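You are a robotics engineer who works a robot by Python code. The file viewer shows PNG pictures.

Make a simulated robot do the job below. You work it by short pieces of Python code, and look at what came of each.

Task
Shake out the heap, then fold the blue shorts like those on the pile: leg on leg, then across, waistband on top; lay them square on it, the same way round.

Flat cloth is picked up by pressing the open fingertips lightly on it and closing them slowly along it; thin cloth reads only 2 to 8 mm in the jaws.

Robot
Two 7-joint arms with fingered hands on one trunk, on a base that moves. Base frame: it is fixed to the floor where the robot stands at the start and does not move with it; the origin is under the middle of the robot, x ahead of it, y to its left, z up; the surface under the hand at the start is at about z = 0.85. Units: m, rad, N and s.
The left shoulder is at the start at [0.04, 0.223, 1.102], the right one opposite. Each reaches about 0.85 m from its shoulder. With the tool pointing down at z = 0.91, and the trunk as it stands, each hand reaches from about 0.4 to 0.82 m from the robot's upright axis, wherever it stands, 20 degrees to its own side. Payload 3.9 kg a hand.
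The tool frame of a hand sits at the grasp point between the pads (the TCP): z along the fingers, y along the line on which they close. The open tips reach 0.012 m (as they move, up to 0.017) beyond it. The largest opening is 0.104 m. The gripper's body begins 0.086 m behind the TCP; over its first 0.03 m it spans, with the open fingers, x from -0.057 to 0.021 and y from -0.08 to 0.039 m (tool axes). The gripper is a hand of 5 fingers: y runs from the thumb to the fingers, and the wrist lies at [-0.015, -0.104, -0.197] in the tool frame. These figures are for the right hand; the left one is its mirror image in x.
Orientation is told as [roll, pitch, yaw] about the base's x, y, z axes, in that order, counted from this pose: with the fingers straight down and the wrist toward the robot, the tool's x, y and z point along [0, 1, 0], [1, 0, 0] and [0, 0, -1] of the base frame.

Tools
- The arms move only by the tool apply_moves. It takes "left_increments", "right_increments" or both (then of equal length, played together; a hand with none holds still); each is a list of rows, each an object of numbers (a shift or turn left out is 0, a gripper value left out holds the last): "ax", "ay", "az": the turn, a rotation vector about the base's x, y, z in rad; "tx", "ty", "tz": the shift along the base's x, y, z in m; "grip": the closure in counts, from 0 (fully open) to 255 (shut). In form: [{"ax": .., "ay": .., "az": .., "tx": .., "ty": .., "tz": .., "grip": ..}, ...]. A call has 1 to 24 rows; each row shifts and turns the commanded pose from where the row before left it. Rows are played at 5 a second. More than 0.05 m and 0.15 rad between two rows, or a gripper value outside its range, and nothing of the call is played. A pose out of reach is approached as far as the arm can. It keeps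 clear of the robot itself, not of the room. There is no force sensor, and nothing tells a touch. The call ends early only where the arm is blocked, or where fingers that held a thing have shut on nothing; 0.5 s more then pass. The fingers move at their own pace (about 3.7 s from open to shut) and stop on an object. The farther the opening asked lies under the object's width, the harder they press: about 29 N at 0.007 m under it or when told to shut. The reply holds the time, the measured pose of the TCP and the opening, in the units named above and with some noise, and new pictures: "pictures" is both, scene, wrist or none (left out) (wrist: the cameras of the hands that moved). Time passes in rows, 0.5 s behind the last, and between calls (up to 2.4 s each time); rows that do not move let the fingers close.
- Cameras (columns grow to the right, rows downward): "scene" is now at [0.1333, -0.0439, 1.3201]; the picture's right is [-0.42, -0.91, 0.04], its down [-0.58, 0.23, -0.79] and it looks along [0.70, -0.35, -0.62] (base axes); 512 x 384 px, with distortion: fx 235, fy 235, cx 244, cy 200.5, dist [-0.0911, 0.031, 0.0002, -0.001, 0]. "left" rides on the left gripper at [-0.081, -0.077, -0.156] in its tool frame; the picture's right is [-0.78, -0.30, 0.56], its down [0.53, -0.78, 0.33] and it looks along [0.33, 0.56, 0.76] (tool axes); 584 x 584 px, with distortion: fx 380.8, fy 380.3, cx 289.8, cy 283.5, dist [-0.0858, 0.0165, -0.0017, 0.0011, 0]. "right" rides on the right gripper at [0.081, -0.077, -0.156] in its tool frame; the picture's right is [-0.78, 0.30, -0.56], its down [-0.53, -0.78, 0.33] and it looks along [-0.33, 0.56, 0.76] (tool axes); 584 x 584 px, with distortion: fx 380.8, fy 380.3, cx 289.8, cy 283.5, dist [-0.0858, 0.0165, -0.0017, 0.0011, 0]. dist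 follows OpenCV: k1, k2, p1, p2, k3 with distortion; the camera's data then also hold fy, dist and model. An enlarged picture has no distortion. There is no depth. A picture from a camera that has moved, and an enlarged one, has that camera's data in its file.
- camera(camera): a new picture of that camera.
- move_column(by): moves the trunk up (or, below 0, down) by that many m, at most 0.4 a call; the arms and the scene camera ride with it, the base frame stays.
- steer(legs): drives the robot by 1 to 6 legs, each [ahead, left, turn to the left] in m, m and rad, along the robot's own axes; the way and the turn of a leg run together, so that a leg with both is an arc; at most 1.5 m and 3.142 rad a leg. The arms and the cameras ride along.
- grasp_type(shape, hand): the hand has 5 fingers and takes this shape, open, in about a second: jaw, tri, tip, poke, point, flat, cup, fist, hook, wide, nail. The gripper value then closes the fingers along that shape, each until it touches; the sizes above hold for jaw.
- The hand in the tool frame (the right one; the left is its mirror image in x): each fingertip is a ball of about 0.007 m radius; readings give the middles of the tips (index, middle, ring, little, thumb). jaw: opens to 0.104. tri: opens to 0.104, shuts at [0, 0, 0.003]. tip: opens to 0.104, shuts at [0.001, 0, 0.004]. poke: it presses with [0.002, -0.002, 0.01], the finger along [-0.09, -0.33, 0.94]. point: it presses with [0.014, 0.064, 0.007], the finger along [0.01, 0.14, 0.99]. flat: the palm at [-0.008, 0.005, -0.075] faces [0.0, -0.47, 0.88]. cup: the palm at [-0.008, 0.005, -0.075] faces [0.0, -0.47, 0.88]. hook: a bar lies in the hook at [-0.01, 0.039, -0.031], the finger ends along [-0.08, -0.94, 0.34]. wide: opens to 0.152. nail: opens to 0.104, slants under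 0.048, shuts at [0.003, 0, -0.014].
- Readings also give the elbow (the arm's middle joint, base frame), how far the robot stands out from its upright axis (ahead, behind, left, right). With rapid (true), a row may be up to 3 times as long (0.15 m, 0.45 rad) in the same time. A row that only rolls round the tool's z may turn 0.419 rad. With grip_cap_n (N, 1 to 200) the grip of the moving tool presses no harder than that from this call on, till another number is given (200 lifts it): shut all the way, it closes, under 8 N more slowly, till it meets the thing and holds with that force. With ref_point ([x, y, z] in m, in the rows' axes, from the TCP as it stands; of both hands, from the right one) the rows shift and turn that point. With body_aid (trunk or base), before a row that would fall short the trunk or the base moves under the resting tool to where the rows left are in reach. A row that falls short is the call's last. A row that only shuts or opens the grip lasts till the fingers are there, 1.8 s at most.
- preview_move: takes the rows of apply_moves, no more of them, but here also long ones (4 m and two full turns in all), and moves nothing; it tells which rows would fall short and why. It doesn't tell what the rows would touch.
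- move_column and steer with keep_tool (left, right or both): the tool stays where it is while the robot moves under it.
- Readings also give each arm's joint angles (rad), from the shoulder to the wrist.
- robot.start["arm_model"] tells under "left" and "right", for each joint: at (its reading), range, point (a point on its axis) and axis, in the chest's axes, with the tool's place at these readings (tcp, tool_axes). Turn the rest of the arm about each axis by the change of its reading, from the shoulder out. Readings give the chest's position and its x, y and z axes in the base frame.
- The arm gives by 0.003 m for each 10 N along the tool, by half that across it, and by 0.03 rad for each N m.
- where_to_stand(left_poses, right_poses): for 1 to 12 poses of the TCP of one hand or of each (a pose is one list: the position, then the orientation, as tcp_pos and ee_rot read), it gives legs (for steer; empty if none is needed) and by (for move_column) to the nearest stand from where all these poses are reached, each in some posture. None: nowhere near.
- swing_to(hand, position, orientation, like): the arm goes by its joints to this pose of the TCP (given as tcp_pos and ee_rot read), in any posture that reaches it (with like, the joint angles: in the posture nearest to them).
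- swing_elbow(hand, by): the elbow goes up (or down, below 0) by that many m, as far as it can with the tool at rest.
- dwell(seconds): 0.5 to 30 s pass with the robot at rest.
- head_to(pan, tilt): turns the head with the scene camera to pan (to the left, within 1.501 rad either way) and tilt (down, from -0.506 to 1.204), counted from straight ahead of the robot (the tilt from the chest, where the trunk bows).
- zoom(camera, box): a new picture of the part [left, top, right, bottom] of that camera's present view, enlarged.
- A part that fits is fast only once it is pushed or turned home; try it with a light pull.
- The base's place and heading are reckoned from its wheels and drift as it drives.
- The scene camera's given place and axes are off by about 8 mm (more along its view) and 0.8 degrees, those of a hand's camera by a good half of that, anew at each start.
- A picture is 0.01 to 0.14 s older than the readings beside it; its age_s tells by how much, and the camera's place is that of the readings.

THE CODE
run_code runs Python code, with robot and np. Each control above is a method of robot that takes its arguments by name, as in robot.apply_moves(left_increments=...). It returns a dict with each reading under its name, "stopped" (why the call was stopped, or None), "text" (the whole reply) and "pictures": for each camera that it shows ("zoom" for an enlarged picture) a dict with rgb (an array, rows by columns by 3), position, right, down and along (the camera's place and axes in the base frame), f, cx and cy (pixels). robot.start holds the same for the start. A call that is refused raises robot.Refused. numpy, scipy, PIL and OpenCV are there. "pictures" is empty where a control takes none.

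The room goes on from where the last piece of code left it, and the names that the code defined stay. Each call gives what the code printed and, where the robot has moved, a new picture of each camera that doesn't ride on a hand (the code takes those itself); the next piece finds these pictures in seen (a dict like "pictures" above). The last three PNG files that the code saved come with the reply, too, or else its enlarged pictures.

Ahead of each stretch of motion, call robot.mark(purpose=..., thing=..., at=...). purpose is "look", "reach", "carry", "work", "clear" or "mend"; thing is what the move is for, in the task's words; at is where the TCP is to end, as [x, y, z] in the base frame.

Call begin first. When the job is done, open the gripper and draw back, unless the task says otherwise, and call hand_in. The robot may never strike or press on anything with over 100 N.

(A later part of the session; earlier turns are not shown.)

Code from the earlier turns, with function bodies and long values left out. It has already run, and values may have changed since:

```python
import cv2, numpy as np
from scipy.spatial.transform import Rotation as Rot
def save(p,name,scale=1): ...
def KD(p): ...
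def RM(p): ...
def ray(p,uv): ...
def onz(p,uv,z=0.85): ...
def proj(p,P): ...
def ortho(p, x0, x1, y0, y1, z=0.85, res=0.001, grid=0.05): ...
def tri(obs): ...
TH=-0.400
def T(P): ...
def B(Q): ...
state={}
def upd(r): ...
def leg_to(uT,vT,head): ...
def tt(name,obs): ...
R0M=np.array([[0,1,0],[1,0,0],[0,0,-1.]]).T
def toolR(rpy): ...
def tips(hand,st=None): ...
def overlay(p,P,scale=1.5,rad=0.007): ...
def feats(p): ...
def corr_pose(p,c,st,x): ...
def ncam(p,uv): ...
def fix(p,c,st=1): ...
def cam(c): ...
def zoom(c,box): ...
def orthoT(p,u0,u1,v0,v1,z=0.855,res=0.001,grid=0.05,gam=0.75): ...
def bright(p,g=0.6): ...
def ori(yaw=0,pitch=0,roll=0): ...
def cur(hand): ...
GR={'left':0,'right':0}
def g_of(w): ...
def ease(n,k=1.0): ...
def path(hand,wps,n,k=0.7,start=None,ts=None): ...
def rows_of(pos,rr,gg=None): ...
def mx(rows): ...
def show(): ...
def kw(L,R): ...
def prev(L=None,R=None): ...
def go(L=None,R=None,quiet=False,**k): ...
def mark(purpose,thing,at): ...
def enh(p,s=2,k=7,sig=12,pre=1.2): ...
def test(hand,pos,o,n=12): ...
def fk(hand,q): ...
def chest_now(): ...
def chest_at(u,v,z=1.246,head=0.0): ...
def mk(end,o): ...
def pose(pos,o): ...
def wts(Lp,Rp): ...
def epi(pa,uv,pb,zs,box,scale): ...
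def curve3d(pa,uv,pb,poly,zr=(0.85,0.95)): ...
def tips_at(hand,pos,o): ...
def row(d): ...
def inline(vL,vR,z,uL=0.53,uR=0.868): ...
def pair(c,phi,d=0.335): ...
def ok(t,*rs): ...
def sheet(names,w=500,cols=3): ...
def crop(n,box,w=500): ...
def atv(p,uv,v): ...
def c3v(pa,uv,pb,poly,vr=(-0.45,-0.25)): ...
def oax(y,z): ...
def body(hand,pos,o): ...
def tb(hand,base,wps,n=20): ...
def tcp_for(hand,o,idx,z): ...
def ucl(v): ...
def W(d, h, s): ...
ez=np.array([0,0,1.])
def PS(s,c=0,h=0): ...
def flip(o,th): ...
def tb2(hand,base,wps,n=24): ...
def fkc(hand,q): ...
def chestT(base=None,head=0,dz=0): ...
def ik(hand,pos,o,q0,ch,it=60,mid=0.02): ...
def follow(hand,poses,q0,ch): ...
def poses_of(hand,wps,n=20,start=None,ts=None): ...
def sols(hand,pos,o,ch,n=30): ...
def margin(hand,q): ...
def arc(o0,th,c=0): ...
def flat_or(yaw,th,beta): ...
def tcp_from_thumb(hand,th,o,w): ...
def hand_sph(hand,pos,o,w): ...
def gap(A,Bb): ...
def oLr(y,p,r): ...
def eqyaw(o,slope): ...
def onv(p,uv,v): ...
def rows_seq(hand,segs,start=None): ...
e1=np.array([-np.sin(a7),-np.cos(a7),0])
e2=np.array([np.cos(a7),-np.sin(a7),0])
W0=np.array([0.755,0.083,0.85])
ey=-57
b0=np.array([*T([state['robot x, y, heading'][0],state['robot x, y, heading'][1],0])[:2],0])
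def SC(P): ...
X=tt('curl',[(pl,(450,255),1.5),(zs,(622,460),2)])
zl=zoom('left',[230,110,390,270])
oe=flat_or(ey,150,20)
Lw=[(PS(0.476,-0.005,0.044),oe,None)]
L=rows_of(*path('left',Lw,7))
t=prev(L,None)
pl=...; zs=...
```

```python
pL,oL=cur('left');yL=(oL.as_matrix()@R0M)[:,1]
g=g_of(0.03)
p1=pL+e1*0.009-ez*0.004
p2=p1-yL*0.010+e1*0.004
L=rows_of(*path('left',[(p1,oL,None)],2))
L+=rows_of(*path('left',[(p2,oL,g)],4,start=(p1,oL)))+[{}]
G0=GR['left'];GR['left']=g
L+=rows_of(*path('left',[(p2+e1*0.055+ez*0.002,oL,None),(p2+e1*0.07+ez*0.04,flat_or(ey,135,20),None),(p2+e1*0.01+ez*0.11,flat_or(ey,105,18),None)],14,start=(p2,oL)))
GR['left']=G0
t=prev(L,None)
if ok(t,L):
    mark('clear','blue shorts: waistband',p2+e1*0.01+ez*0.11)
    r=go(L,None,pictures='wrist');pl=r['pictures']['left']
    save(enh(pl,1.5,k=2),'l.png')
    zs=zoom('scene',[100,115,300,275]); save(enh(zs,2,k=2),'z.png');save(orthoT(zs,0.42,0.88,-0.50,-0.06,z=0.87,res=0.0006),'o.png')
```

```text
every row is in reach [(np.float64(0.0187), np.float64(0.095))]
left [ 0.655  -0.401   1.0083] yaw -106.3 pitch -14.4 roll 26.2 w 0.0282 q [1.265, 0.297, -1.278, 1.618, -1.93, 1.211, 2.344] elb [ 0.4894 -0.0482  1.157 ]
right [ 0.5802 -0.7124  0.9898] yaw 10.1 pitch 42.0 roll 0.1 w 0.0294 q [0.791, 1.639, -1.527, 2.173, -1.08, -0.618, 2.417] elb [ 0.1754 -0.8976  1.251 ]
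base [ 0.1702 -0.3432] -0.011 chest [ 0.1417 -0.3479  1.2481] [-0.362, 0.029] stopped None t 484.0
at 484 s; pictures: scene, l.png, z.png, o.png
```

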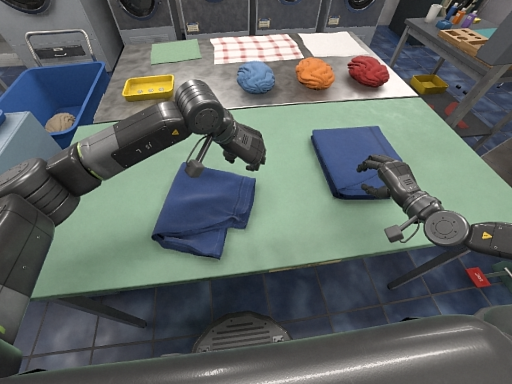

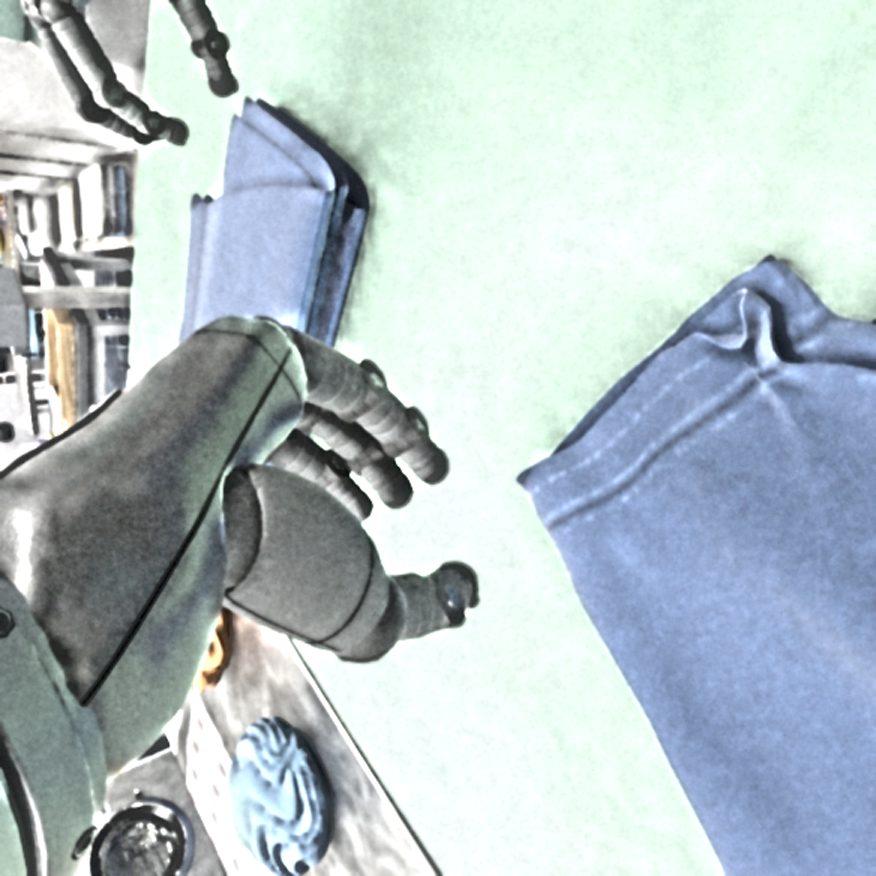

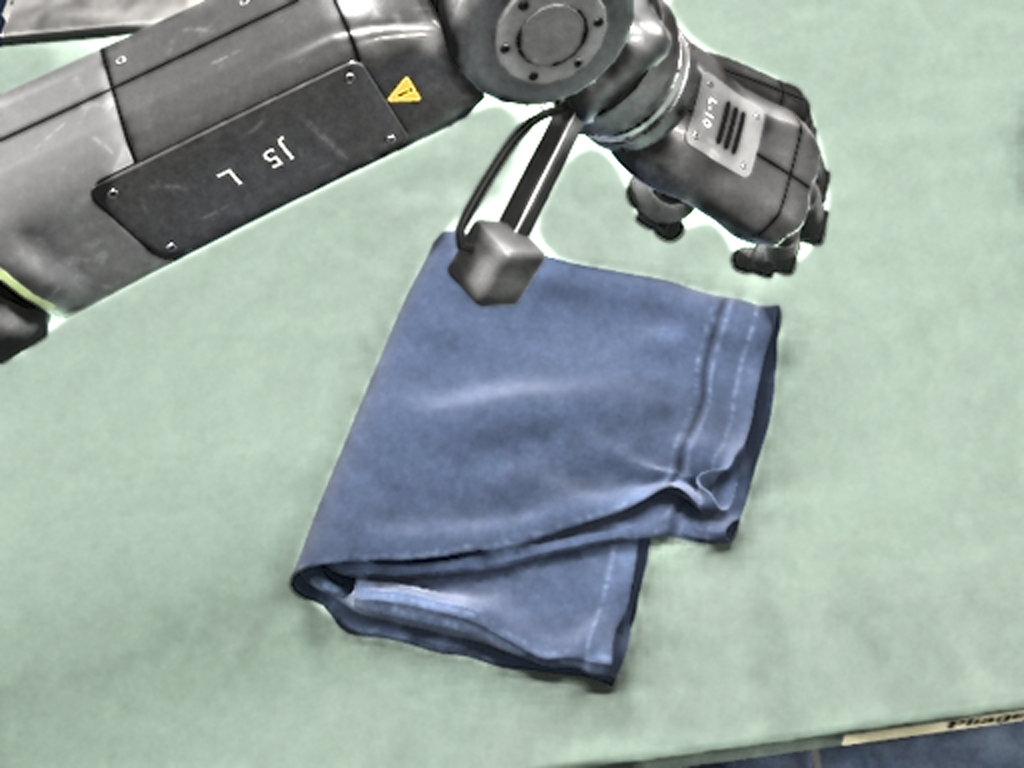

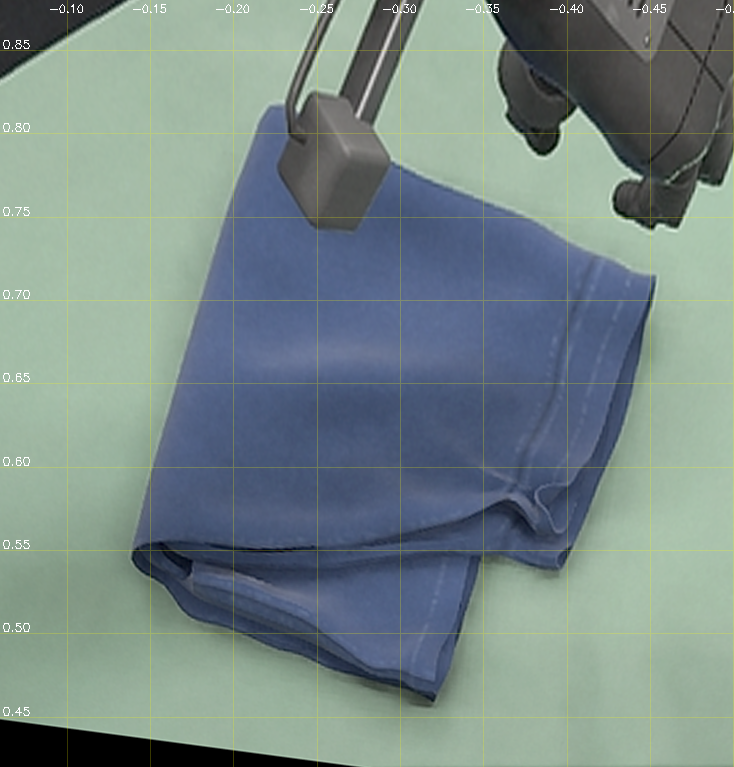

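```python
aF=np.radians(16); f1=np.array([-np.sin(aF),-np.cos(aF),0]); f2=np.array([np.cos(aF),-np.sin(aF),0]); F0=np.array([0.547,-0.140,0.85])
def PF(s,c,h): return F0+f1*s+f2*c+ez*h     # s in from the fold's apex, c from its near end
G0_=np.array([0.617,-0.685,0.893])
def PP(s,c,h): return G0_+np.array([c,-s,h])
rz=Rot.from_euler('z',16,degrees=True)
cL,cR=0.205,0.05
def bestik(hand,p,o,ch):
    best=(9,None)
    for q0 in [state[hand+'_joint angles']]+[[0.9,0.5,-1.3,1.4,a,b,c] for a,b,c in[(0,-1,1),(0,-1,-1),(0,1,1),(-1.5,1,2)]]:
        q,e=ik(hand,p,o,q0,ch,it=40)
        sc=e*100-min(margin(hand,q),0.4)
        if sc<best[0]: best=(sc,q,e)
    return best[1],best[2]
chA=chestT();chB=chestT((0.26,-0.88))
for y in (30,45,60,74):
  for p in (-45,-30,-15):
    o=ori(y,p,0);a=bestik('right',PF(0.03,cR,0.025),o,chA);b=bestik('right',PP(0.03,cR,0.025),rz*o,chB);c=bestik('right',PP(0.26,cR,0.26),rz*ori(y,p+30,0),chB)
    print('R',y,p,*['%.3f %s'%(x[1],np.round(x[0],1)) for x in(a,b,c)])
for y in (-55,-70,-85,-100):
  for p in (45,30):
    o=ori(y,p,0);a=bestik('left',PF(0.03,cL,0.025),o,chA);b=bestik('left',PP(0.03,cL,0.025),rz*o,chB);c=bestik('left',PP(0.26,cL,0.26),rz*ori(y,p-25,0),chB)
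    print('L',y,p,*['%.3f %s'%(x[1],np.round(x[0],1)) for x in(a,b,c)])
    print('    gaps',[(yr,pr_,round(gap(hand_sph('left',PF(0.03,cL,0.025),o,0.05),hand_sph('right',PF(0.03,cR,0.025),ori(yr,pr_,0),0.05)),3)) for yr in(45,60,74) for pr_ in(-45,-25)])
```

```text
R 30 -45 0.034 [ 1.2 -0.4 -1.5  0.6  1.3 -1.5  0.5] 0.039 [ 1.4 -0.4 -1.6  0.7  1.4 -1.5  0.4] 0.000 [ 1.5  0.5 -1.1  1.9  1.4 -1.7  0.5]
R 30 -30 0.000 [ 1.2 -0.3 -1.5  0.9  1.1 -1.4  0.7] 0.000 [ 1.3 -0.3 -1.5  1.   1.2 -1.4  0.4] 0.000 [ 1.4  0.7 -1.   2.1  1.3 -1.5  0.5]
R 30 -15 0.000 [ 1.1 -0.1 -1.5  1.3  0.8 -1.3  0.9] 0.000 [ 1.3 -0.1 -1.5  1.3  1.  -1.2  0.6] 0.000 [ 1.4  0.8 -1.1  2.2  1.2 -1.2  0.6]
R 45 -45 0.046 [ 1.2 -0.4 -1.4  0.7  1.1 -1.6  0.3] 0.046 [ 1.4 -0.4 -1.6  0.8  1.4 -1.5  0.2] 0.000 [ 1.5  0.5 -1.1  1.8  1.6 -1.6  0.2]
R 45 -30 0.000 [ 1.1 -0.3 -1.3  0.9  0.9 -1.4  0.3] 0.000 [ 1.3 -0.3 -1.6  0.9  1.3 -1.4  0.2] 0.000 [ 1.4  0.6 -1.   2.   1.5 -1.4  0.2]
R 45 -15 0.000 [ 1.2 -0.1 -1.6  1.2  1.  -1.2  0.6] 0.000 [ 1.3 -0.1 -1.6  1.3  1.2 -1.1  0.4] 0.000 [ 1.3  0.8 -0.9  2.1  1.4 -1.1  0.2]
R 60 -45 0.046 [ 1.3 -0.4 -1.6  0.7  1.3 -1.5  0.1] 0.046 [ 1.3 -0.4 -1.6  0.8  1.3 -1.5 -0.1] 0.000 [ 1.6  0.5 -1.2  1.8  1.7 -1.6 -0.1]
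R 60 -30 0.000 [ 1.3 -0.3 -1.6  0.8  1.3 -1.3  0.1] 0.000 [ 1.4 -0.3 -1.6  0.9  1.4 -1.3 -0.1] 0.000 [ 1.2  0.5 -0.8  1.9  1.5 -1.6 -0.1]
R 60 -15 0.000 [ 1.3 -0.1 -1.7  1.2  1.2 -1.   0.3] 0.000 [ 1.2 -0.1 -1.5  1.2  1.2 -1.2 -0. ] 0.000 [ 1.5  0.9 -1.2  2.   1.9 -1.  -0.3]
R 74 -45 0.059 [ 1.2 -0.4 -1.4  0.7 -2.1  1.6  2.9] 0.055 [ 1.2 -0.4 -1.4  0.9  1.  -1.7 -0.3] 0.000 [ 1.6  0.5 -1.3  1.7  1.8 -1.5 -0.4]
R 74 -30 0.000 [ 1.3 -0.3 -1.7  0.8  1.4 -1.2 -0.1] 0.000 [ 1.3 -0.3 -1.5  0.9  1.3 -1.4 -0.4] 0.000 [ 2.3  0.6 -2.2  1.8 -0.6  0.8  2.3]
R 74 -15 0.000 [ 1.2 -0.1 -1.5  1.1  1.2 -1.1 -0. ] 0.000 [ 1.5 -0.1 -1.9  1.2  1.7 -0.9 -0.3] 0.000 [ 1.1  0.5 -0.6  1.8  1.7 -1.5 -0.5]
L -55 45 0.000 [ 0.8  0.7 -1.3  1.2  0.   0.5  1. ] 0.000 [ 0.4  0.7 -0.6  1.5 -1.2  0.3  1.9] 0.000 [ 1.4  0.3 -1.1  1.6  0.9 -1.1  0.6]
    gaps [(45, -45, np.float64(-0.021)), (45, -25, np.float64(-0.006)), (60, -45, np.float64(-0.026)), (60, -25, np.float64(-0.014)), (74, -45, np.float64(-0.025)), (74, -25, np.float64(-0.022))]
L -55 30 0.000 [ 0.6  0.6 -0.7  1.3  1.7 -0.7 -1.1] 0.000 [ 0.5  0.7 -0.6  1.6  1.2 -0.5 -0.4] 0.000 [ 1.5  0.2 -1.1  1.4  1.1 -1.3  0.4]
    gaps [(45, -45, np.float64(-0.025)), (45, -25, np.float64(-0.014)), (60, -45, np.float64(-0.03)), (60, -25, np.float64(-0.024)), (74, -45, np.float64(-0.035)), (74, -25, np.float64(-0.026))]
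L -70 45 0.000 [ 0.7  0.5 -0.7  0.8  2.3 -1.1 -1.8] 0.000 [ 0.5  0.7 -0.6  1.3 -0.9  0.7  1.6] 0.000 [ 1.4  0.4 -1.2  1.5  1.3 -0.9  0.2]
    gaps [(45, -45, np.float64(-0.001)), (45, -25, np.float64(0.004)), (60, -45, np.float64(-0.018)), (60, -25, np.float64(-0.009)), (74, -45, np.float64(-0.027)), (74, -25, np.float64(-0.012))]
L -70 30 0.000 [ 1.1  0.6 -1.6  1.  -0.3  0.7  1.3] 0.000 [ 0.7  0.8 -0.9  1.4 -1.2  0.6  2.1] 0.000 [ 1.5  0.2 -1.2  1.3  1.3 -1.2  0.1]
    gaps [(45, -45, np.float64(-0.011)), (45, -25, np.float64(-0.014)), (60, -45, np.float64(-0.028)), (60, -25, np.float64(-0.021)), (74, -45, np.float64(-0.029)), (74, -25, np.float64(-0.02))]
L -85 45 0.008 [ 1.1  0.2 -0.8  0.1  2.3 -1.6 -2.1] 0.000 [ 0.7  0.6 -0.7  1.   2.3 -1.1 -1.7] 0.000 [ 1.1  0.1 -0.6  1.3  1.2 -1.3 -0.4]
    gaps [(45, -45, np.float64(0.013)), (45, -25, np.float64(0.03)), (60, -45, np.float64(0.008)), (60, -25, np.float64(0.028)), (74, -45, np.float64(0.007)), (74, -25, np.float64(0.027))]
L -85 30 0.000 [ 1.   0.4 -0.9  0.6 -1.   1.3  1.4] 0.000 [ 1.2  0.8 -1.6  1.1 -0.3  0.7  1.4] 0.000 [ 1.6  0.2 -1.2  1.1  1.6 -1.2 -0.3]
    gaps [(45, -45, np.float64(-0.005)), (45, -25, np.float64(0.017)), (60, -45, np.float64(-0.009)), (60, -25, np.float64(0.018)), (74, -45, np.float64(-0.013)), (74, -25, np.float64(0.014))]
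L -100 45 0.049 [ 1.1  0.3 -1.5  0.4 -0.2  1.6  1.1] 0.000 [ 1.   0.4 -0.8  0.4 -0.8  1.5  1.3] 0.000 [ 1.4  0.2 -0.9  1.1 -1.4  1.2  2.4]
    gaps [(45, -45, np.float64(0.036)), (45, -25, np.float64(0.045)), (60, -45, np.float64(0.046)), (60, -25, np.float64(0.054)), (74, -45, np.float64(0.038)), (74, -25, np.float64(0.057))]
L -100 30 0.024 [ 1.2  0.3 -1.6  0.4 -0.4  1.5  1.1] 0.000 [ 1.   0.5 -0.9  0.8 -1.   1.3  1.5] 0.000 [ 2.   0.1 -2.1  0.9 -0.3  1.   2.1]
    gaps [(45, -45, np.float64(0.028)), (45, -25, np.float64(0.048)), (60, -45, np.float64(0.026)), (60, -25, np.float64(0.051)), (74, -45, np.float64(0.019)), (74, -25, np.float64(0.042))]
at 484 s; pictures: none, as the robot has not moved
```

```python
oLf=ori(-92,32,0);oRf=ori(62,-28,0)
print(gap(hand_sph('left',PF(0.03,cL,0.025),oLf,0.05),hand_sph('right',PF(0.03,cR,0.025),oRf,0.05)))
for base in [(0.26,-0.343),(0.25,-0.30),(0.23,-0.32)]:
    sh=b0-np.array([*base,0])
    Ls=[(PF(0.05,cL,0.13)+sh,ori(-95,15,10),7),(PF(0.0,cL,0.04)+sh,oLf,4),(PF(0.035,cL,0.022)+sh,oLf,2),(PF(0.15,cL,0.18)+sh,ori(-92,12,0),5),(PF(0.24,cL,0.31)+sh,ori(-92,0,0),4)]
    Rs=[(PF(0.10,cR-0.03,0.12)+sh,ori(50,-5,0),7),(PF(0.01,cR,0.05)+sh,oRf,4),(PF(0.035,cR,0.022)+sh,oRf,2),(PF(0.15,cR,0.18)+sh,ori(62,-10,0),5),(PF(0.24,cR,0.31)+sh,ori(62,0,0),4)]
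    t=robot.preview_move(left_increments=rows_seq('left',Ls),right_increments=rows_seq('right',Rs))['text']
    print(base,[l[:260] for l in t.split('\n') if 'fingertips' not in l])
```

```text
0.0316802658400035
(0.26, -0.343) ['right hand would fall short: row 3, 4, 5 (row 3: joint 4 at its end (1 is at the shoulder); short by 0.012 m and 0.017 rad; another posture of the arm reaches the last pose; with body_aid the robot looks for a place from which the rows are in reach)']
(0.25, -0.3) ['right hand would fall short: row 4 (row 4: joint 4 at its end (1 is at the shoulder); short by 0.043 m and 0.087 rad; another posture of the arm reaches the last pose; with body_aid the robot looks for a place from which the rows are in reach)']
(0.23, -0.32) ['every row is in reach']
at 484 s; pictures: scene
```

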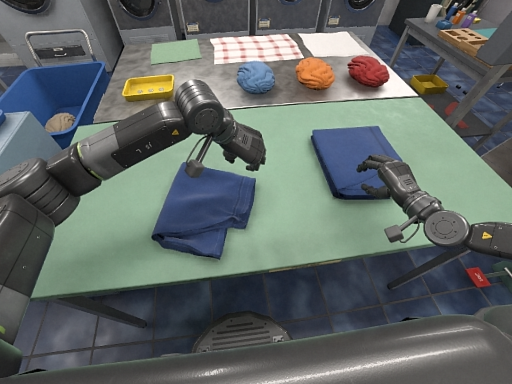

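```python
zl=zoom('left',[440,150,570,280]); save(enh(zl,1.5,k=3),'l.png')
zs2=zoom('scene',[215,195,260,235]); save(enh(zs2,2,k=3),'z.png')
zs3=zoom('scene',[145,215,205,260]); save(enh(zs3,2,k=3),'z2.png')
```

```text
at 484 s; pictures: l.png, z.png, z2.png
```

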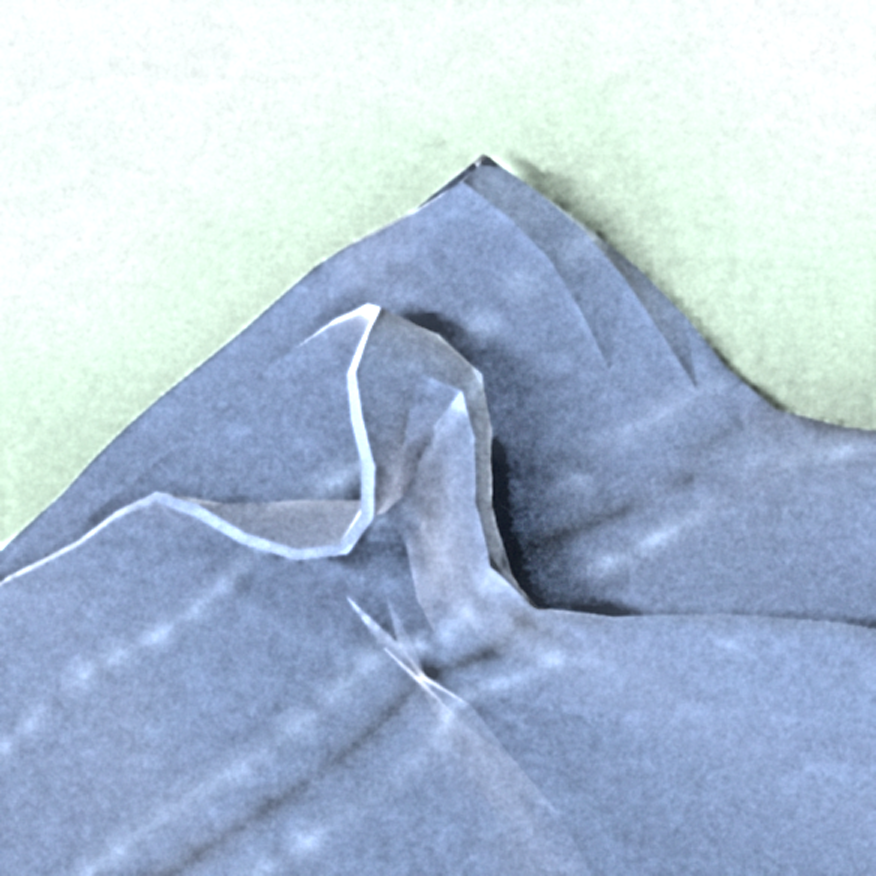

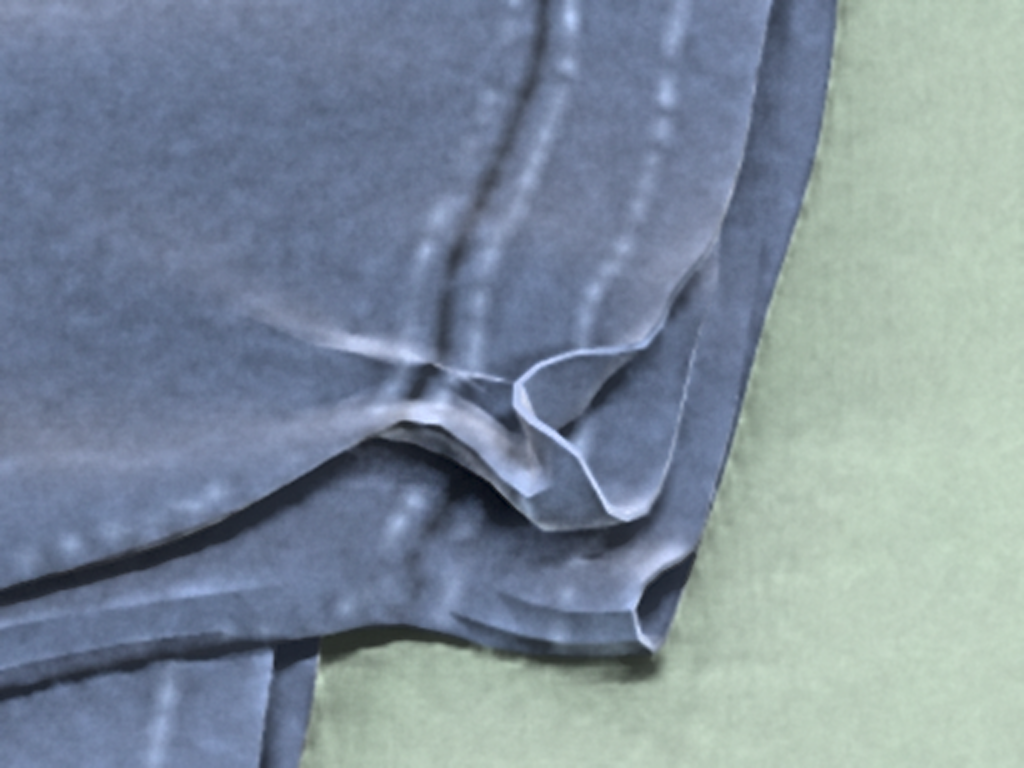

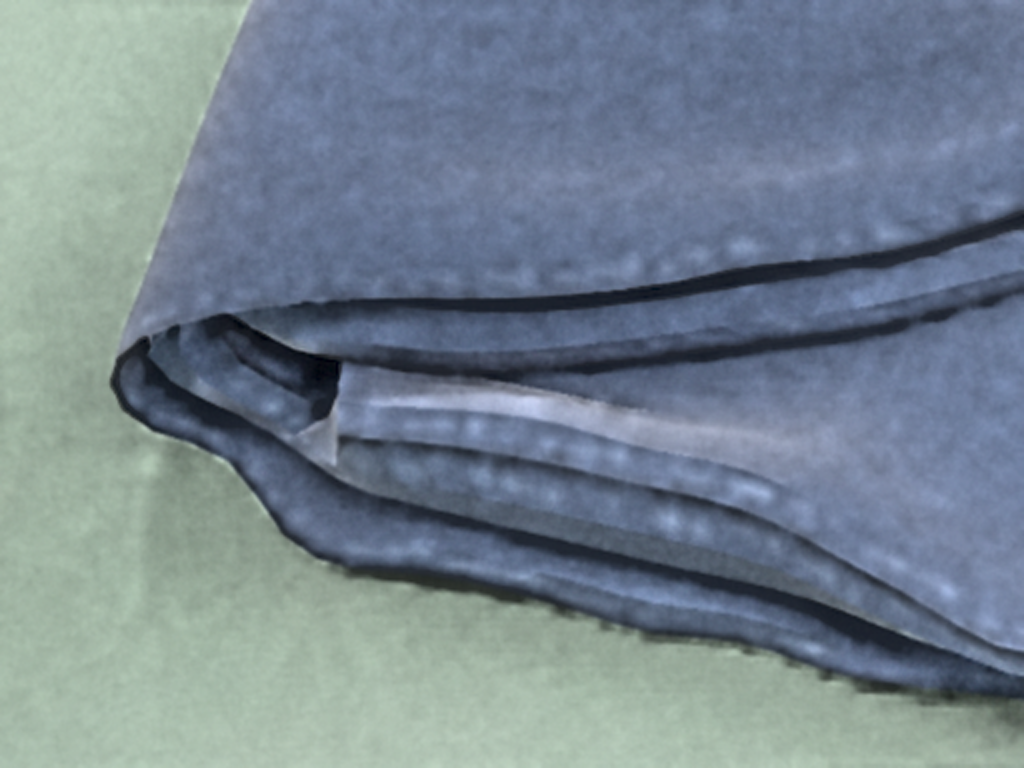

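```python
mark('reach','folded blue shorts: cross fold',PF(0.03,cL,0.025))
r=upd(robot.steer(legs=[leg_to(0.24,-0.335,TH)])); show()
b0=np.array([*T([state['robot x, y, heading'][0],state['robot x, y, heading'][1],0])[:2],0])
gO=g_of(0.052)
Lw=[(PF(0.06,cL-0.01,0.125),ori(-98,12,12),g_of(0.045)),(PF(-0.005,cL,0.07),oLf,gO)]
Rw=[([0.66,-0.50,0.99],ori(32,18,0),g_of(0.04)),(PF(0.12,cR+0.02,0.125),ori(52,-10,0),gO),(PF(0.025,cR,0.085),oRf,gO)]
L=rows_of(*path('left',Lw,22));R=rows_of(*path('right',Rw,22));t=prev(L,R)
pa=path('left',Lw,22);pb=path('right',Rw,22)
print([round(gap(hand_sph('left',pa[0][i],pa[1][i],0.05),hand_sph('right',pb[0][i],pb[1][i],0.05)),3) for i in range(0,23,2)])
print([round((lambda S:(S[:,2]-S[:,3]).min())(hand_sph('right',pb[0][i],pb[1][i],0.05)),3) for i in range(0,23,2)])
```

```text
left [ 0.7273 -0.3879  1.0077] yaw -105.7 pitch -14.4 roll 26.2 w 0.0282 q [1.265, 0.295, -1.279, 1.62, -1.932, 1.211, 2.346] elb [ 0.5574 -0.0369  1.157 ]
right [ 0.6564 -0.6994  0.99  ] yaw 10.7 pitch 42.0 roll 0.1 w 0.0294 q [0.791, 1.639, -1.527, 2.173, -1.079, -0.618, 2.417] elb [ 0.253  -0.8886  1.251 ]
base [ 0.2419 -0.3343] 0.0 chest [ 0.2139 -0.3398  1.2481] [-0.362, 0.029] stopped None t 485.7
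every row is in reach [(np.float64(0.0143), np.float64(0.06)), (np.float64(0.0381), np.float64(0.091))]
[np.float64(0.222), np.float64(0.21), np.float64(0.191), np.float64(0.164), np.float64(0.129), np.float64(0.089), np.float64(0.054), np.float64(0.045), np.float64(0.042), np.float64(0.046), np.float64(0.048), np.float64(0.052)]
[np.float64(0.958), np.float64(0.959), np.float64(0.961), np.float64(0.964), np.float64(0.968), np.float64(0.971), np.float64(0.973), np.float64(0.967), np.float64(0.956), np.float64(0.938), np.float64(0.92), np.float64(0.908)]
at 486 s; pictures: scene
```

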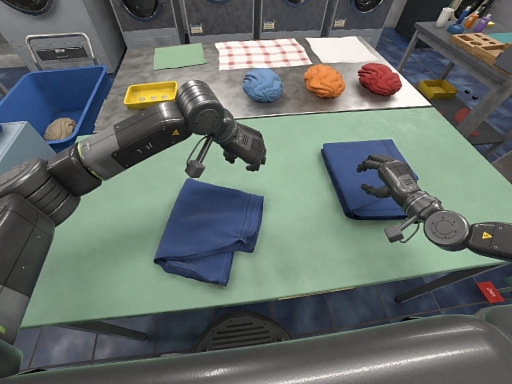

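```python
zs0=zoom('scene',[125,165,295,295])
r=go(L,R,pictures='wrist');pl=r['pictures']['left'];pr=r['pictures']['right']
save(enh(pl,1.5,k=2),'l.png');save(enh(pr,1.5,k=2),'r.png');save(enh(zs0,2,k=2),'z.png')
print(T(tips('left')),T(tips('right')))
```

```text
left [ 0.7456 -0.1911  0.9199] yaw -92.1 pitch 32.1 roll 0.1 w 0.0507 q [0.85, 0.593, -0.841, 1.031, -0.986, 1.34, 1.557] elb [0.4701 0.0565 1.073 ]
right [ 0.5887 -0.1777  0.9353] yaw 61.8 pitch -27.9 roll -0.3 w 0.051 q [1.377, -0.164, -1.632, 1.349, 1.311, -1.358, 0.457] elb [ 0.5663 -0.4869  1.185 ]
base [ 0.2417 -0.3343] 0.0 chest [ 0.2149 -0.3353  1.2486] [-0.362, 0.029] stopped None t 491.3
[[ 0.7387 -0.2208  0.9346]
 [ 0.7554 -0.2219  0.9344]
 [ 0.7731 -0.2212  0.9388]
 [ 0.7873 -0.2155  0.9478]
 [ 0.746  -0.1637  0.8988]] [[ 0.5968 -0.1509  0.9169]
 [ 0.6113 -0.1583  0.9161]
 [ 0.627  -0.1643  0.9189]
 [ 0.6445 -0.1656  0.9298]
 [ 0.5739 -0.2055  0.9489]]
at 491 s; pictures: scene, l.png, r.png, z.png
```

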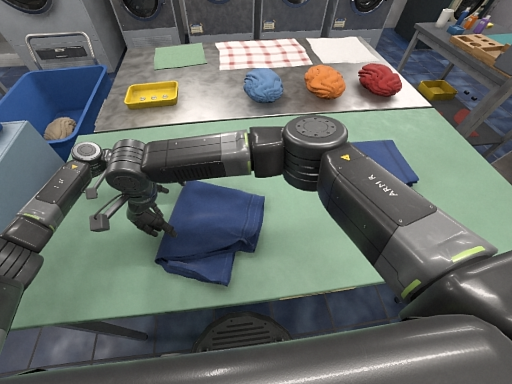

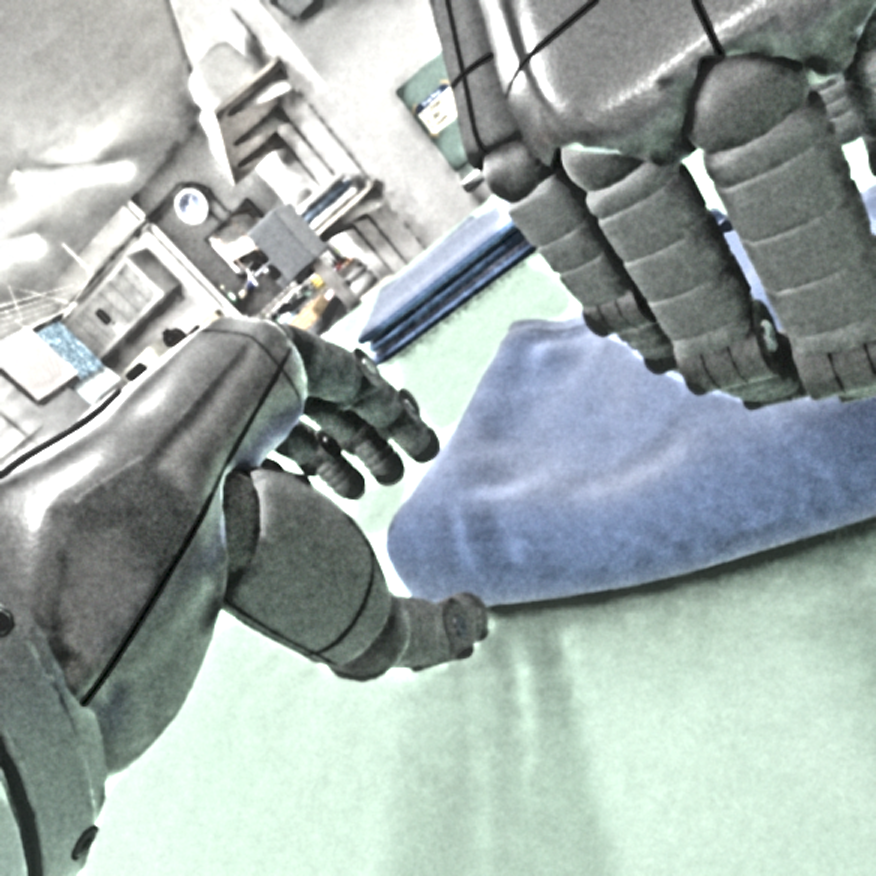

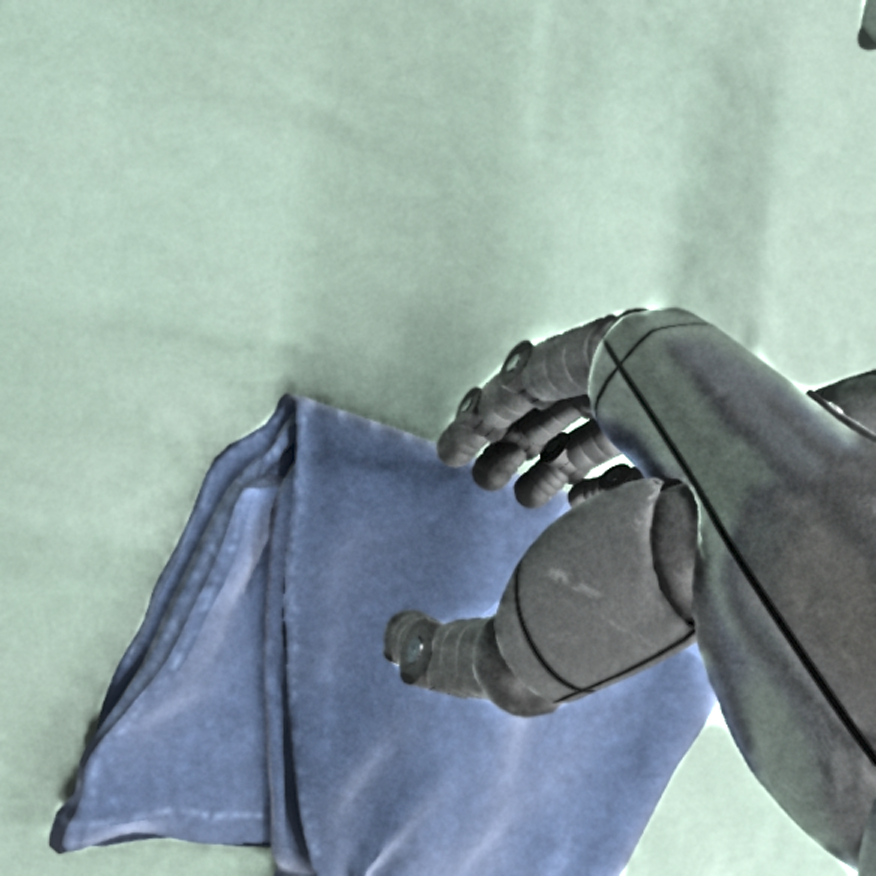

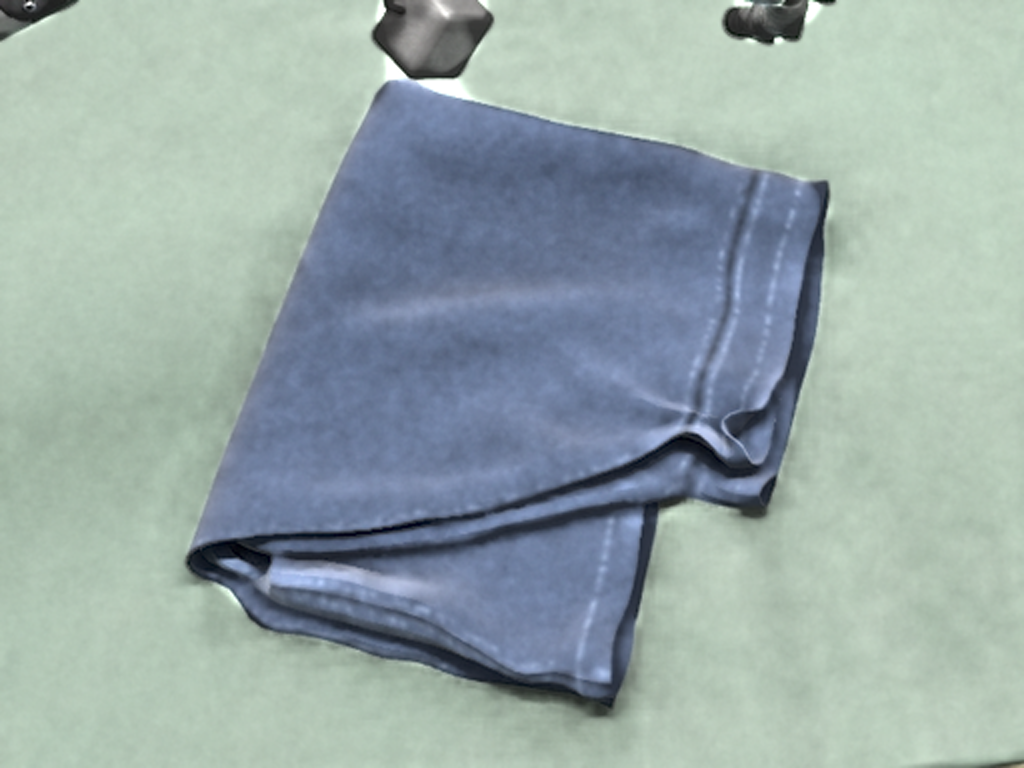

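```python
def FC(P): P=np.array(P)-F0;return np.round([P@f1,P@f2,P[2]],3)
X=tt('near apex',[(pr,(289,394),1.5),(zs0,(188,560),2)]);print(FC(T(X)))
X=tt('inner kink',[(pr,(243,489),1.5),(zs0,(270,585),2)]);print(FC(T(X)))
X=tt('hem corner',[(pr,(57,852),1.5),(zs0,(610,708),2)]);print(FC(T(X)))
X=tt('far corner top',[(pl,(392,525),1.5),(zs0,(415,82),2)]);print(FC(T(X)))
poly=np.array([[200,545],[240,538],[330,535],[420,520],[520,495],[600,468]])/2
for uv in [(298,420),(297,470),(290,540),(287,620),(292,700)]:
    P,e=curve3d(pr,np.array(uv)/1.5,zs0,poly,(0.85,0.91));print('top seam',FC(P),e)
for uv in [(500,606),(600,592),(700,568),(800,540),(870,518)]:
    print('low silhouette',[FC(T(onz(pl,[np.array(uv)/1.5],z))[0]).tolist() for z in(0.855,0.86)])
for uv in [(215,480),(260,365),(300,262),(345,160),(380,92)]:
    print('scene silhouette',[FC(T(onz(zs0,[np.array(uv)/2],z))[0]).tolist() for z in(0.865,0.875)])
```

```text
near apex [ 0.5472 -0.1373  0.8662] [0.0008 0.0008]
[-0.003 -0.001  0.016]
inner kink [ 0.5305 -0.1764  0.8709] [0.0004 0.0004]
[ 0.039 -0.006  0.021]
hem corner [ 0.4635 -0.3219  0.8751] [0.0045 0.0045]
[ 0.198 -0.03   0.025]
far corner top [ 0.7846 -0.243   0.9023] [0.002 0.002]
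[0.034 0.257 0.052]
top seam [0.006 0.004 0.027] 0.0
top seam [0.025 0.011 0.026] 0.0
top seam [0.055 0.021 0.017] 0.0
top seam [0.088 0.031 0.018] 0.2
top seam [0.122 0.046 0.019] 0.1
low silhouette [[0.016, 0.231, 0.005], [0.011, 0.226, 0.01]]
low silhouette [[0.008, 0.183, 0.005], [0.004, 0.18, 0.01]]
low silhouette [[0.006, 0.145, 0.005], [0.002, 0.143, 0.01]]
low silhouette [[0.006, 0.113, 0.005], [0.001, 0.112, 0.01]]
low silhouette [[0.006, 0.093, 0.005], [0.001, 0.093, 0.01]]
scene silhouette [[-0.005, 0.039, 0.015], [-0.0, 0.035, 0.025]]
scene silhouette [[-0.005, 0.099, 0.015], [-0.001, 0.094, 0.025]]
scene silhouette [[-0.005, 0.159, 0.015], [-0.001, 0.153, 0.025]]
scene silhouette [[-0.003, 0.225, 0.015], [0.002, 0.218, 0.025]]
scene silhouette [[0.002, 0.273, 0.015], [0.006, 0.266, 0.025]]
at 491 s; pictures: none, as the robot has not moved
```

```python
def tcp_from_fing(hand,f,o,w):
    M=o.as_matrix()@R0M; s=1 if hand=='right' else -1
    return np.array(f)-M@np.array([-0.003*s,(w/2+0.007),0.004])
oLf=ori(-94,22,0);oRf=ori(64,-17,0);w=0.054;gO=g_of(0.0555)
tL=tcp_from_thumb('left',PF(-0.013,0.21,0.007),oLf,w);tR=tcp_from_fing('right',PF(-0.013,0.066,0.007),oRf,w)
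print(FC(tL),FC(tR),gap(hand_sph('left',tL,oLf,w),hand_sph('right',tR,oRf,w)))
Lw=[(tL+ez*0.022-f1*0.004,oLf,gO),(tL,oLf,gO)];Rw=[(tR+ez*0.025-f1*0.004,oRf,gO),(tR,oRf,gO)]
L=rows_of(*path('left',Lw,8));R=rows_of(*path('right',Rw,8));t=prev(L,R)
if ok(t,L,R):
    r=go(L,R,pictures='wrist');pl=r['pictures']['left'];pr=r['pictures']['right']
    save(enh(pl,1.5,k=2),'l.png');save(enh(pr,1.5,k=2),'r.png')
    print([FC(p).tolist() for p in T(tips('left'))]);print([FC(p).tolist() for p in T(tips('right'))])
```

```text
[0.018 0.217 0.023] [0.017 0.058 0.021] 0.03928949268156804
every row is in reach [(np.float64(0.0099), np.float64(0.042)), (np.float64(0.0115), np.float64(0.046))]
left [ 0.7503 -0.2162  0.8758] yaw -94.0 pitch 22.0 roll 0.1 w 0.054 q [0.899, 0.51, -0.955, 0.981, -1.134, 1.279, 1.581] elb [0.4882 0.0316 1.074 ]
right [ 0.5968 -0.1714  0.8722] yaw 64.0 pitch -17.1 roll 0.1 w 0.0537 q [1.173, -0.072, -1.606, 1.408, 1.037, -1.18, 0.417] elb [ 0.5519 -0.5169  1.121 ]
base [ 0.2417 -0.3342] 0.0 chest [ 0.2139 -0.3357  1.2483] [-0.362, 0.029] stopped None t 493.2
[[0.051, 0.217, 0.035], [0.048, 0.235, 0.035], [0.044, 0.25, 0.039], [0.037, 0.264, 0.051], [-0.014, 0.21, 0.01]]
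[[-0.016, 0.055, 0.009], [-0.012, 0.072, 0.008], [-0.011, 0.089, 0.012], [-0.013, 0.106, 0.022], [0.05, 0.051, 0.03]]
at 493 s; pictures: scene, l.png, r.png
```

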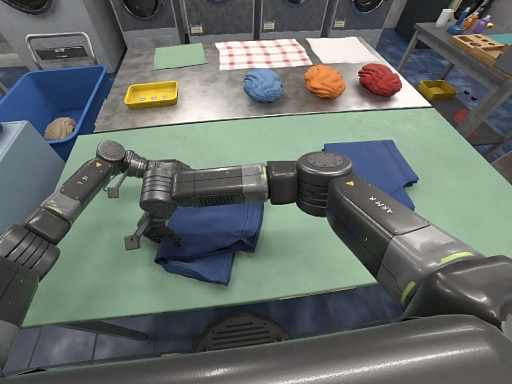

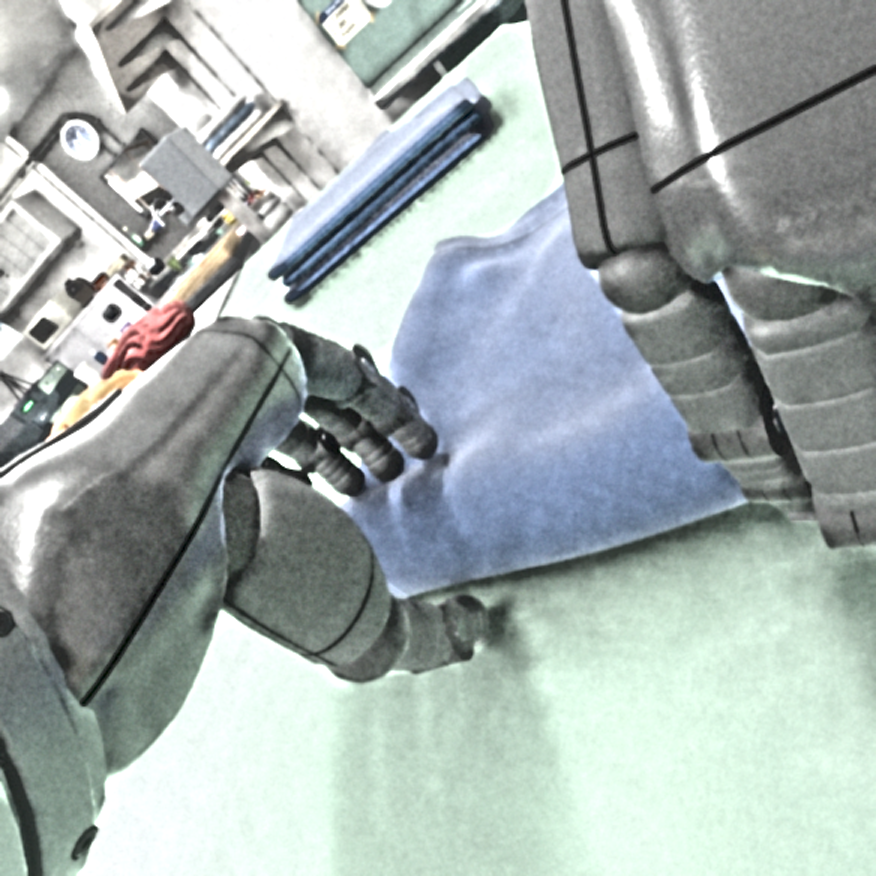

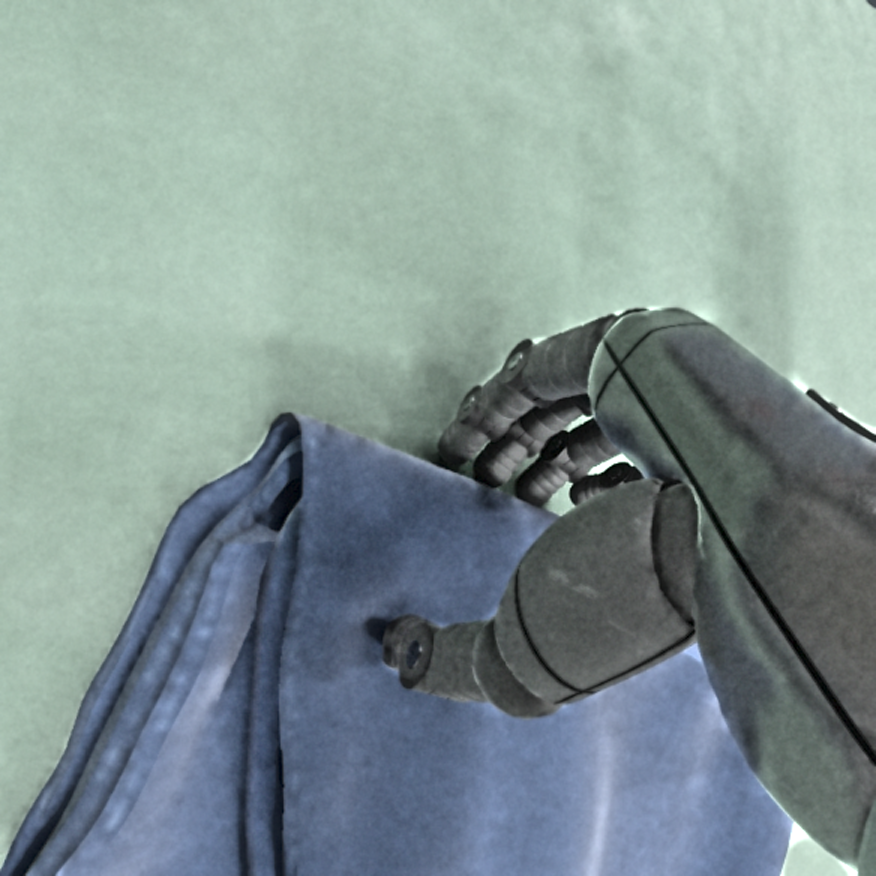

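```python
g0=GR['left'];L=[];R=[]
for i in range(1,11):
    ds=0.0027 if i<=6 else 0
    dl=(-0.002 if i==1 else 0)+(-0.00107 if i<=5 else 0); dr=(-0.001 if i==1 else 0)+(-0.00084 if i<=5 else 0)
    g=int(min(255,g0+14*i))
    L.append(dict(row(f1*ds+ez*dl),grip=g));R.append(dict(row(f1*ds+ez*dr),grip=g))
L+=[{}];R+=[{}]
r=go(L,R,pictures='wrist');pl=r['pictures']['left'];pr=r['pictures']['right']
save(enh(pl,1.5,k=2),'l.png');save(enh(pr,1.5,k=2),'r.png')
print([FC(p).tolist() for p in T(tips('left'))]);print([FC(p).tolist() for p in T(tips('right'))])
```

```text
left [ 0.745  -0.2333  0.8691] yaw -94.3 pitch 22.4 roll 0.1 w 0.0114 q [0.881, 0.49, -0.963, 1.0, -1.141, 1.246, 1.59] elb [0.4874 0.0258 1.068 ]
right [ 0.5924 -0.1875  0.8671] yaw 64.1 pitch -17.3 roll 0.1 w 0.0084 q [1.164, -0.023, -1.614, 1.466, 1.025, -1.182, 0.429] elb [ 0.5531 -0.5327  1.117 ]
base [ 0.2417 -0.3343] 0.0 chest [ 0.2137 -0.3357  1.2482] [-0.362, 0.029] stopped None t 496.3
[[0.052, 0.213, 0.021], [0.045, 0.229, 0.021], [0.04, 0.245, 0.023], [0.031, 0.26, 0.034], [0.032, 0.213, 0.018]]
[[0.022, 0.045, 0.011], [0.025, 0.069, 0.01], [0.028, 0.085, 0.013], [0.028, 0.1, 0.026], [0.039, 0.055, 0.018]]
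at 496 s; pictures: scene, l.png, r.png
```

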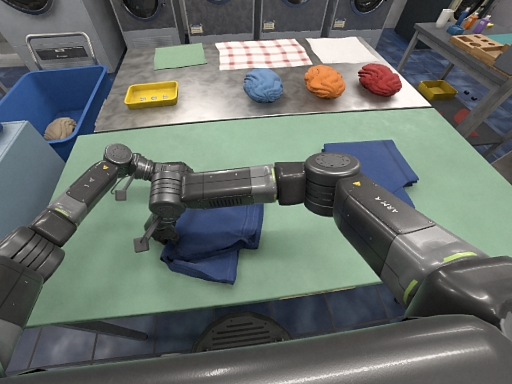

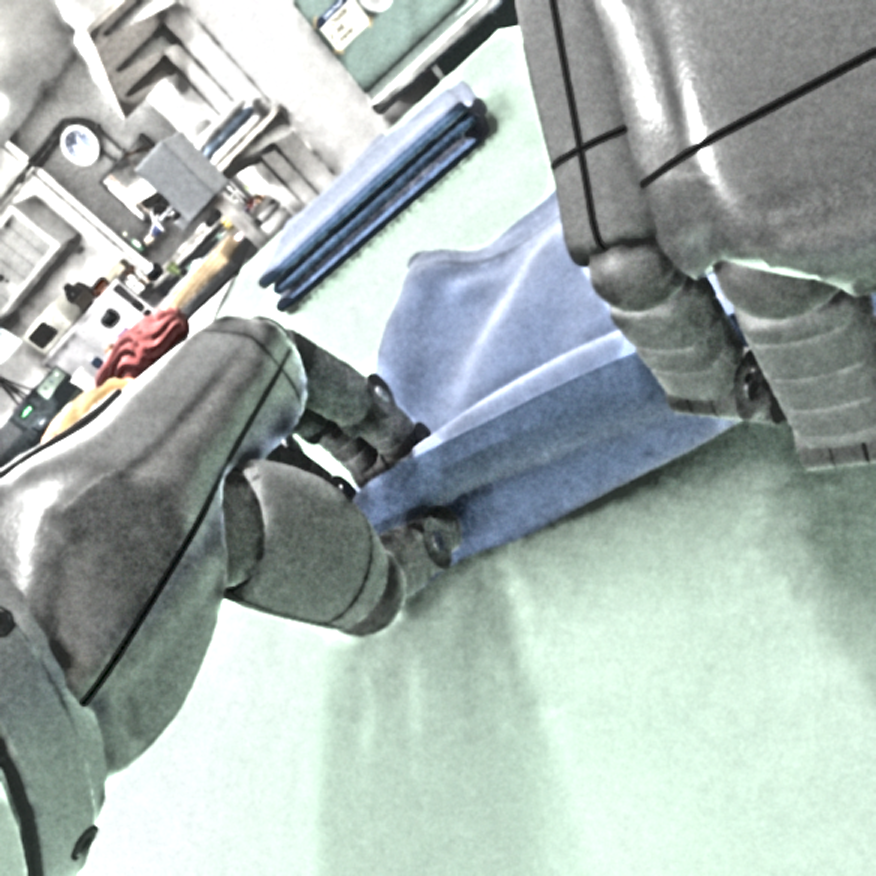

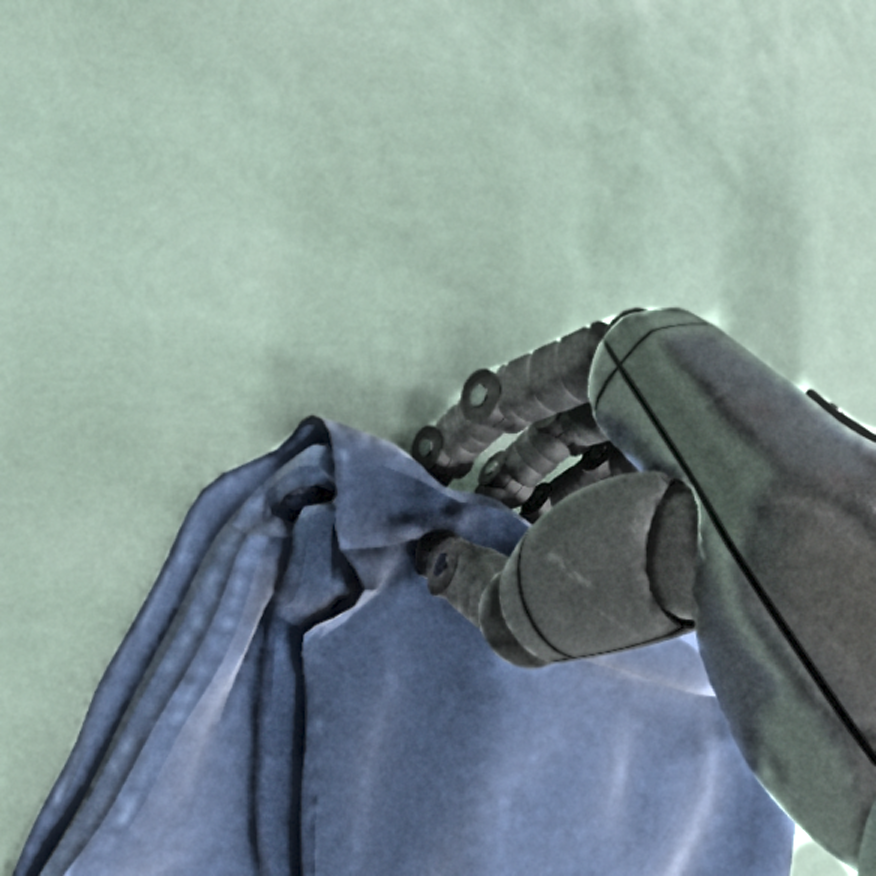

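```python
pL,oL=cur('left');pR,oR=cur('right')
d1=f1*0.003+ez*0.02;d2=f1*0.028+ez*0.065
L=rows_of(*path('left',[(pL+d1,oL,None),(pL+d2,oL,None)],8));R=rows_of(*path('right',[(pR+d1,oR,None),(pR+d2,oR,None)],8));t=prev(L,R)
if ok(t,L,R):
    mark('carry','folded blue shorts',PP(0.035,0.215,0.025))
    r=go(L,R,pictures='wrist');pl=r['pictures']['left'];pr=r['pictures']['right']
    save(enh(pl,1.5,k=2),'l.png');save(enh(pr,1.5,k=2),'r.png')
    zs=zoom('scene',[125,165,295,295]);save(enh(zs,2,k=2),'z.png')
```

```text
every row is in reach [(np.float64(0.0123), np.float64(0.0)), (np.float64(0.0123), np.float64(0.0))]
left [ 0.7377 -0.2593  0.9305] yaw -94.1 pitch 22.0 roll 0.0 w 0.0093 q [0.937, 0.545, -0.979, 1.222, -1.164, 1.201, 1.812] elb [0.4906 0.0413 1.085 ]
right [ 0.5851 -0.2146  0.9306] yaw 64.2 pitch -17.3 roll 0.2 w 0.0066 q [1.264, 0.07, -1.548, 1.665, 1.103, -1.292, 0.49] elb [ 0.5656 -0.5621  1.148 ]
base [ 0.2417 -0.3343] 0.0 chest [ 0.215  -0.336   1.2482] [-0.362, 0.029] stopped None t 501.1
at 501 s; pictures: scene, l.png, r.png, z.png
```

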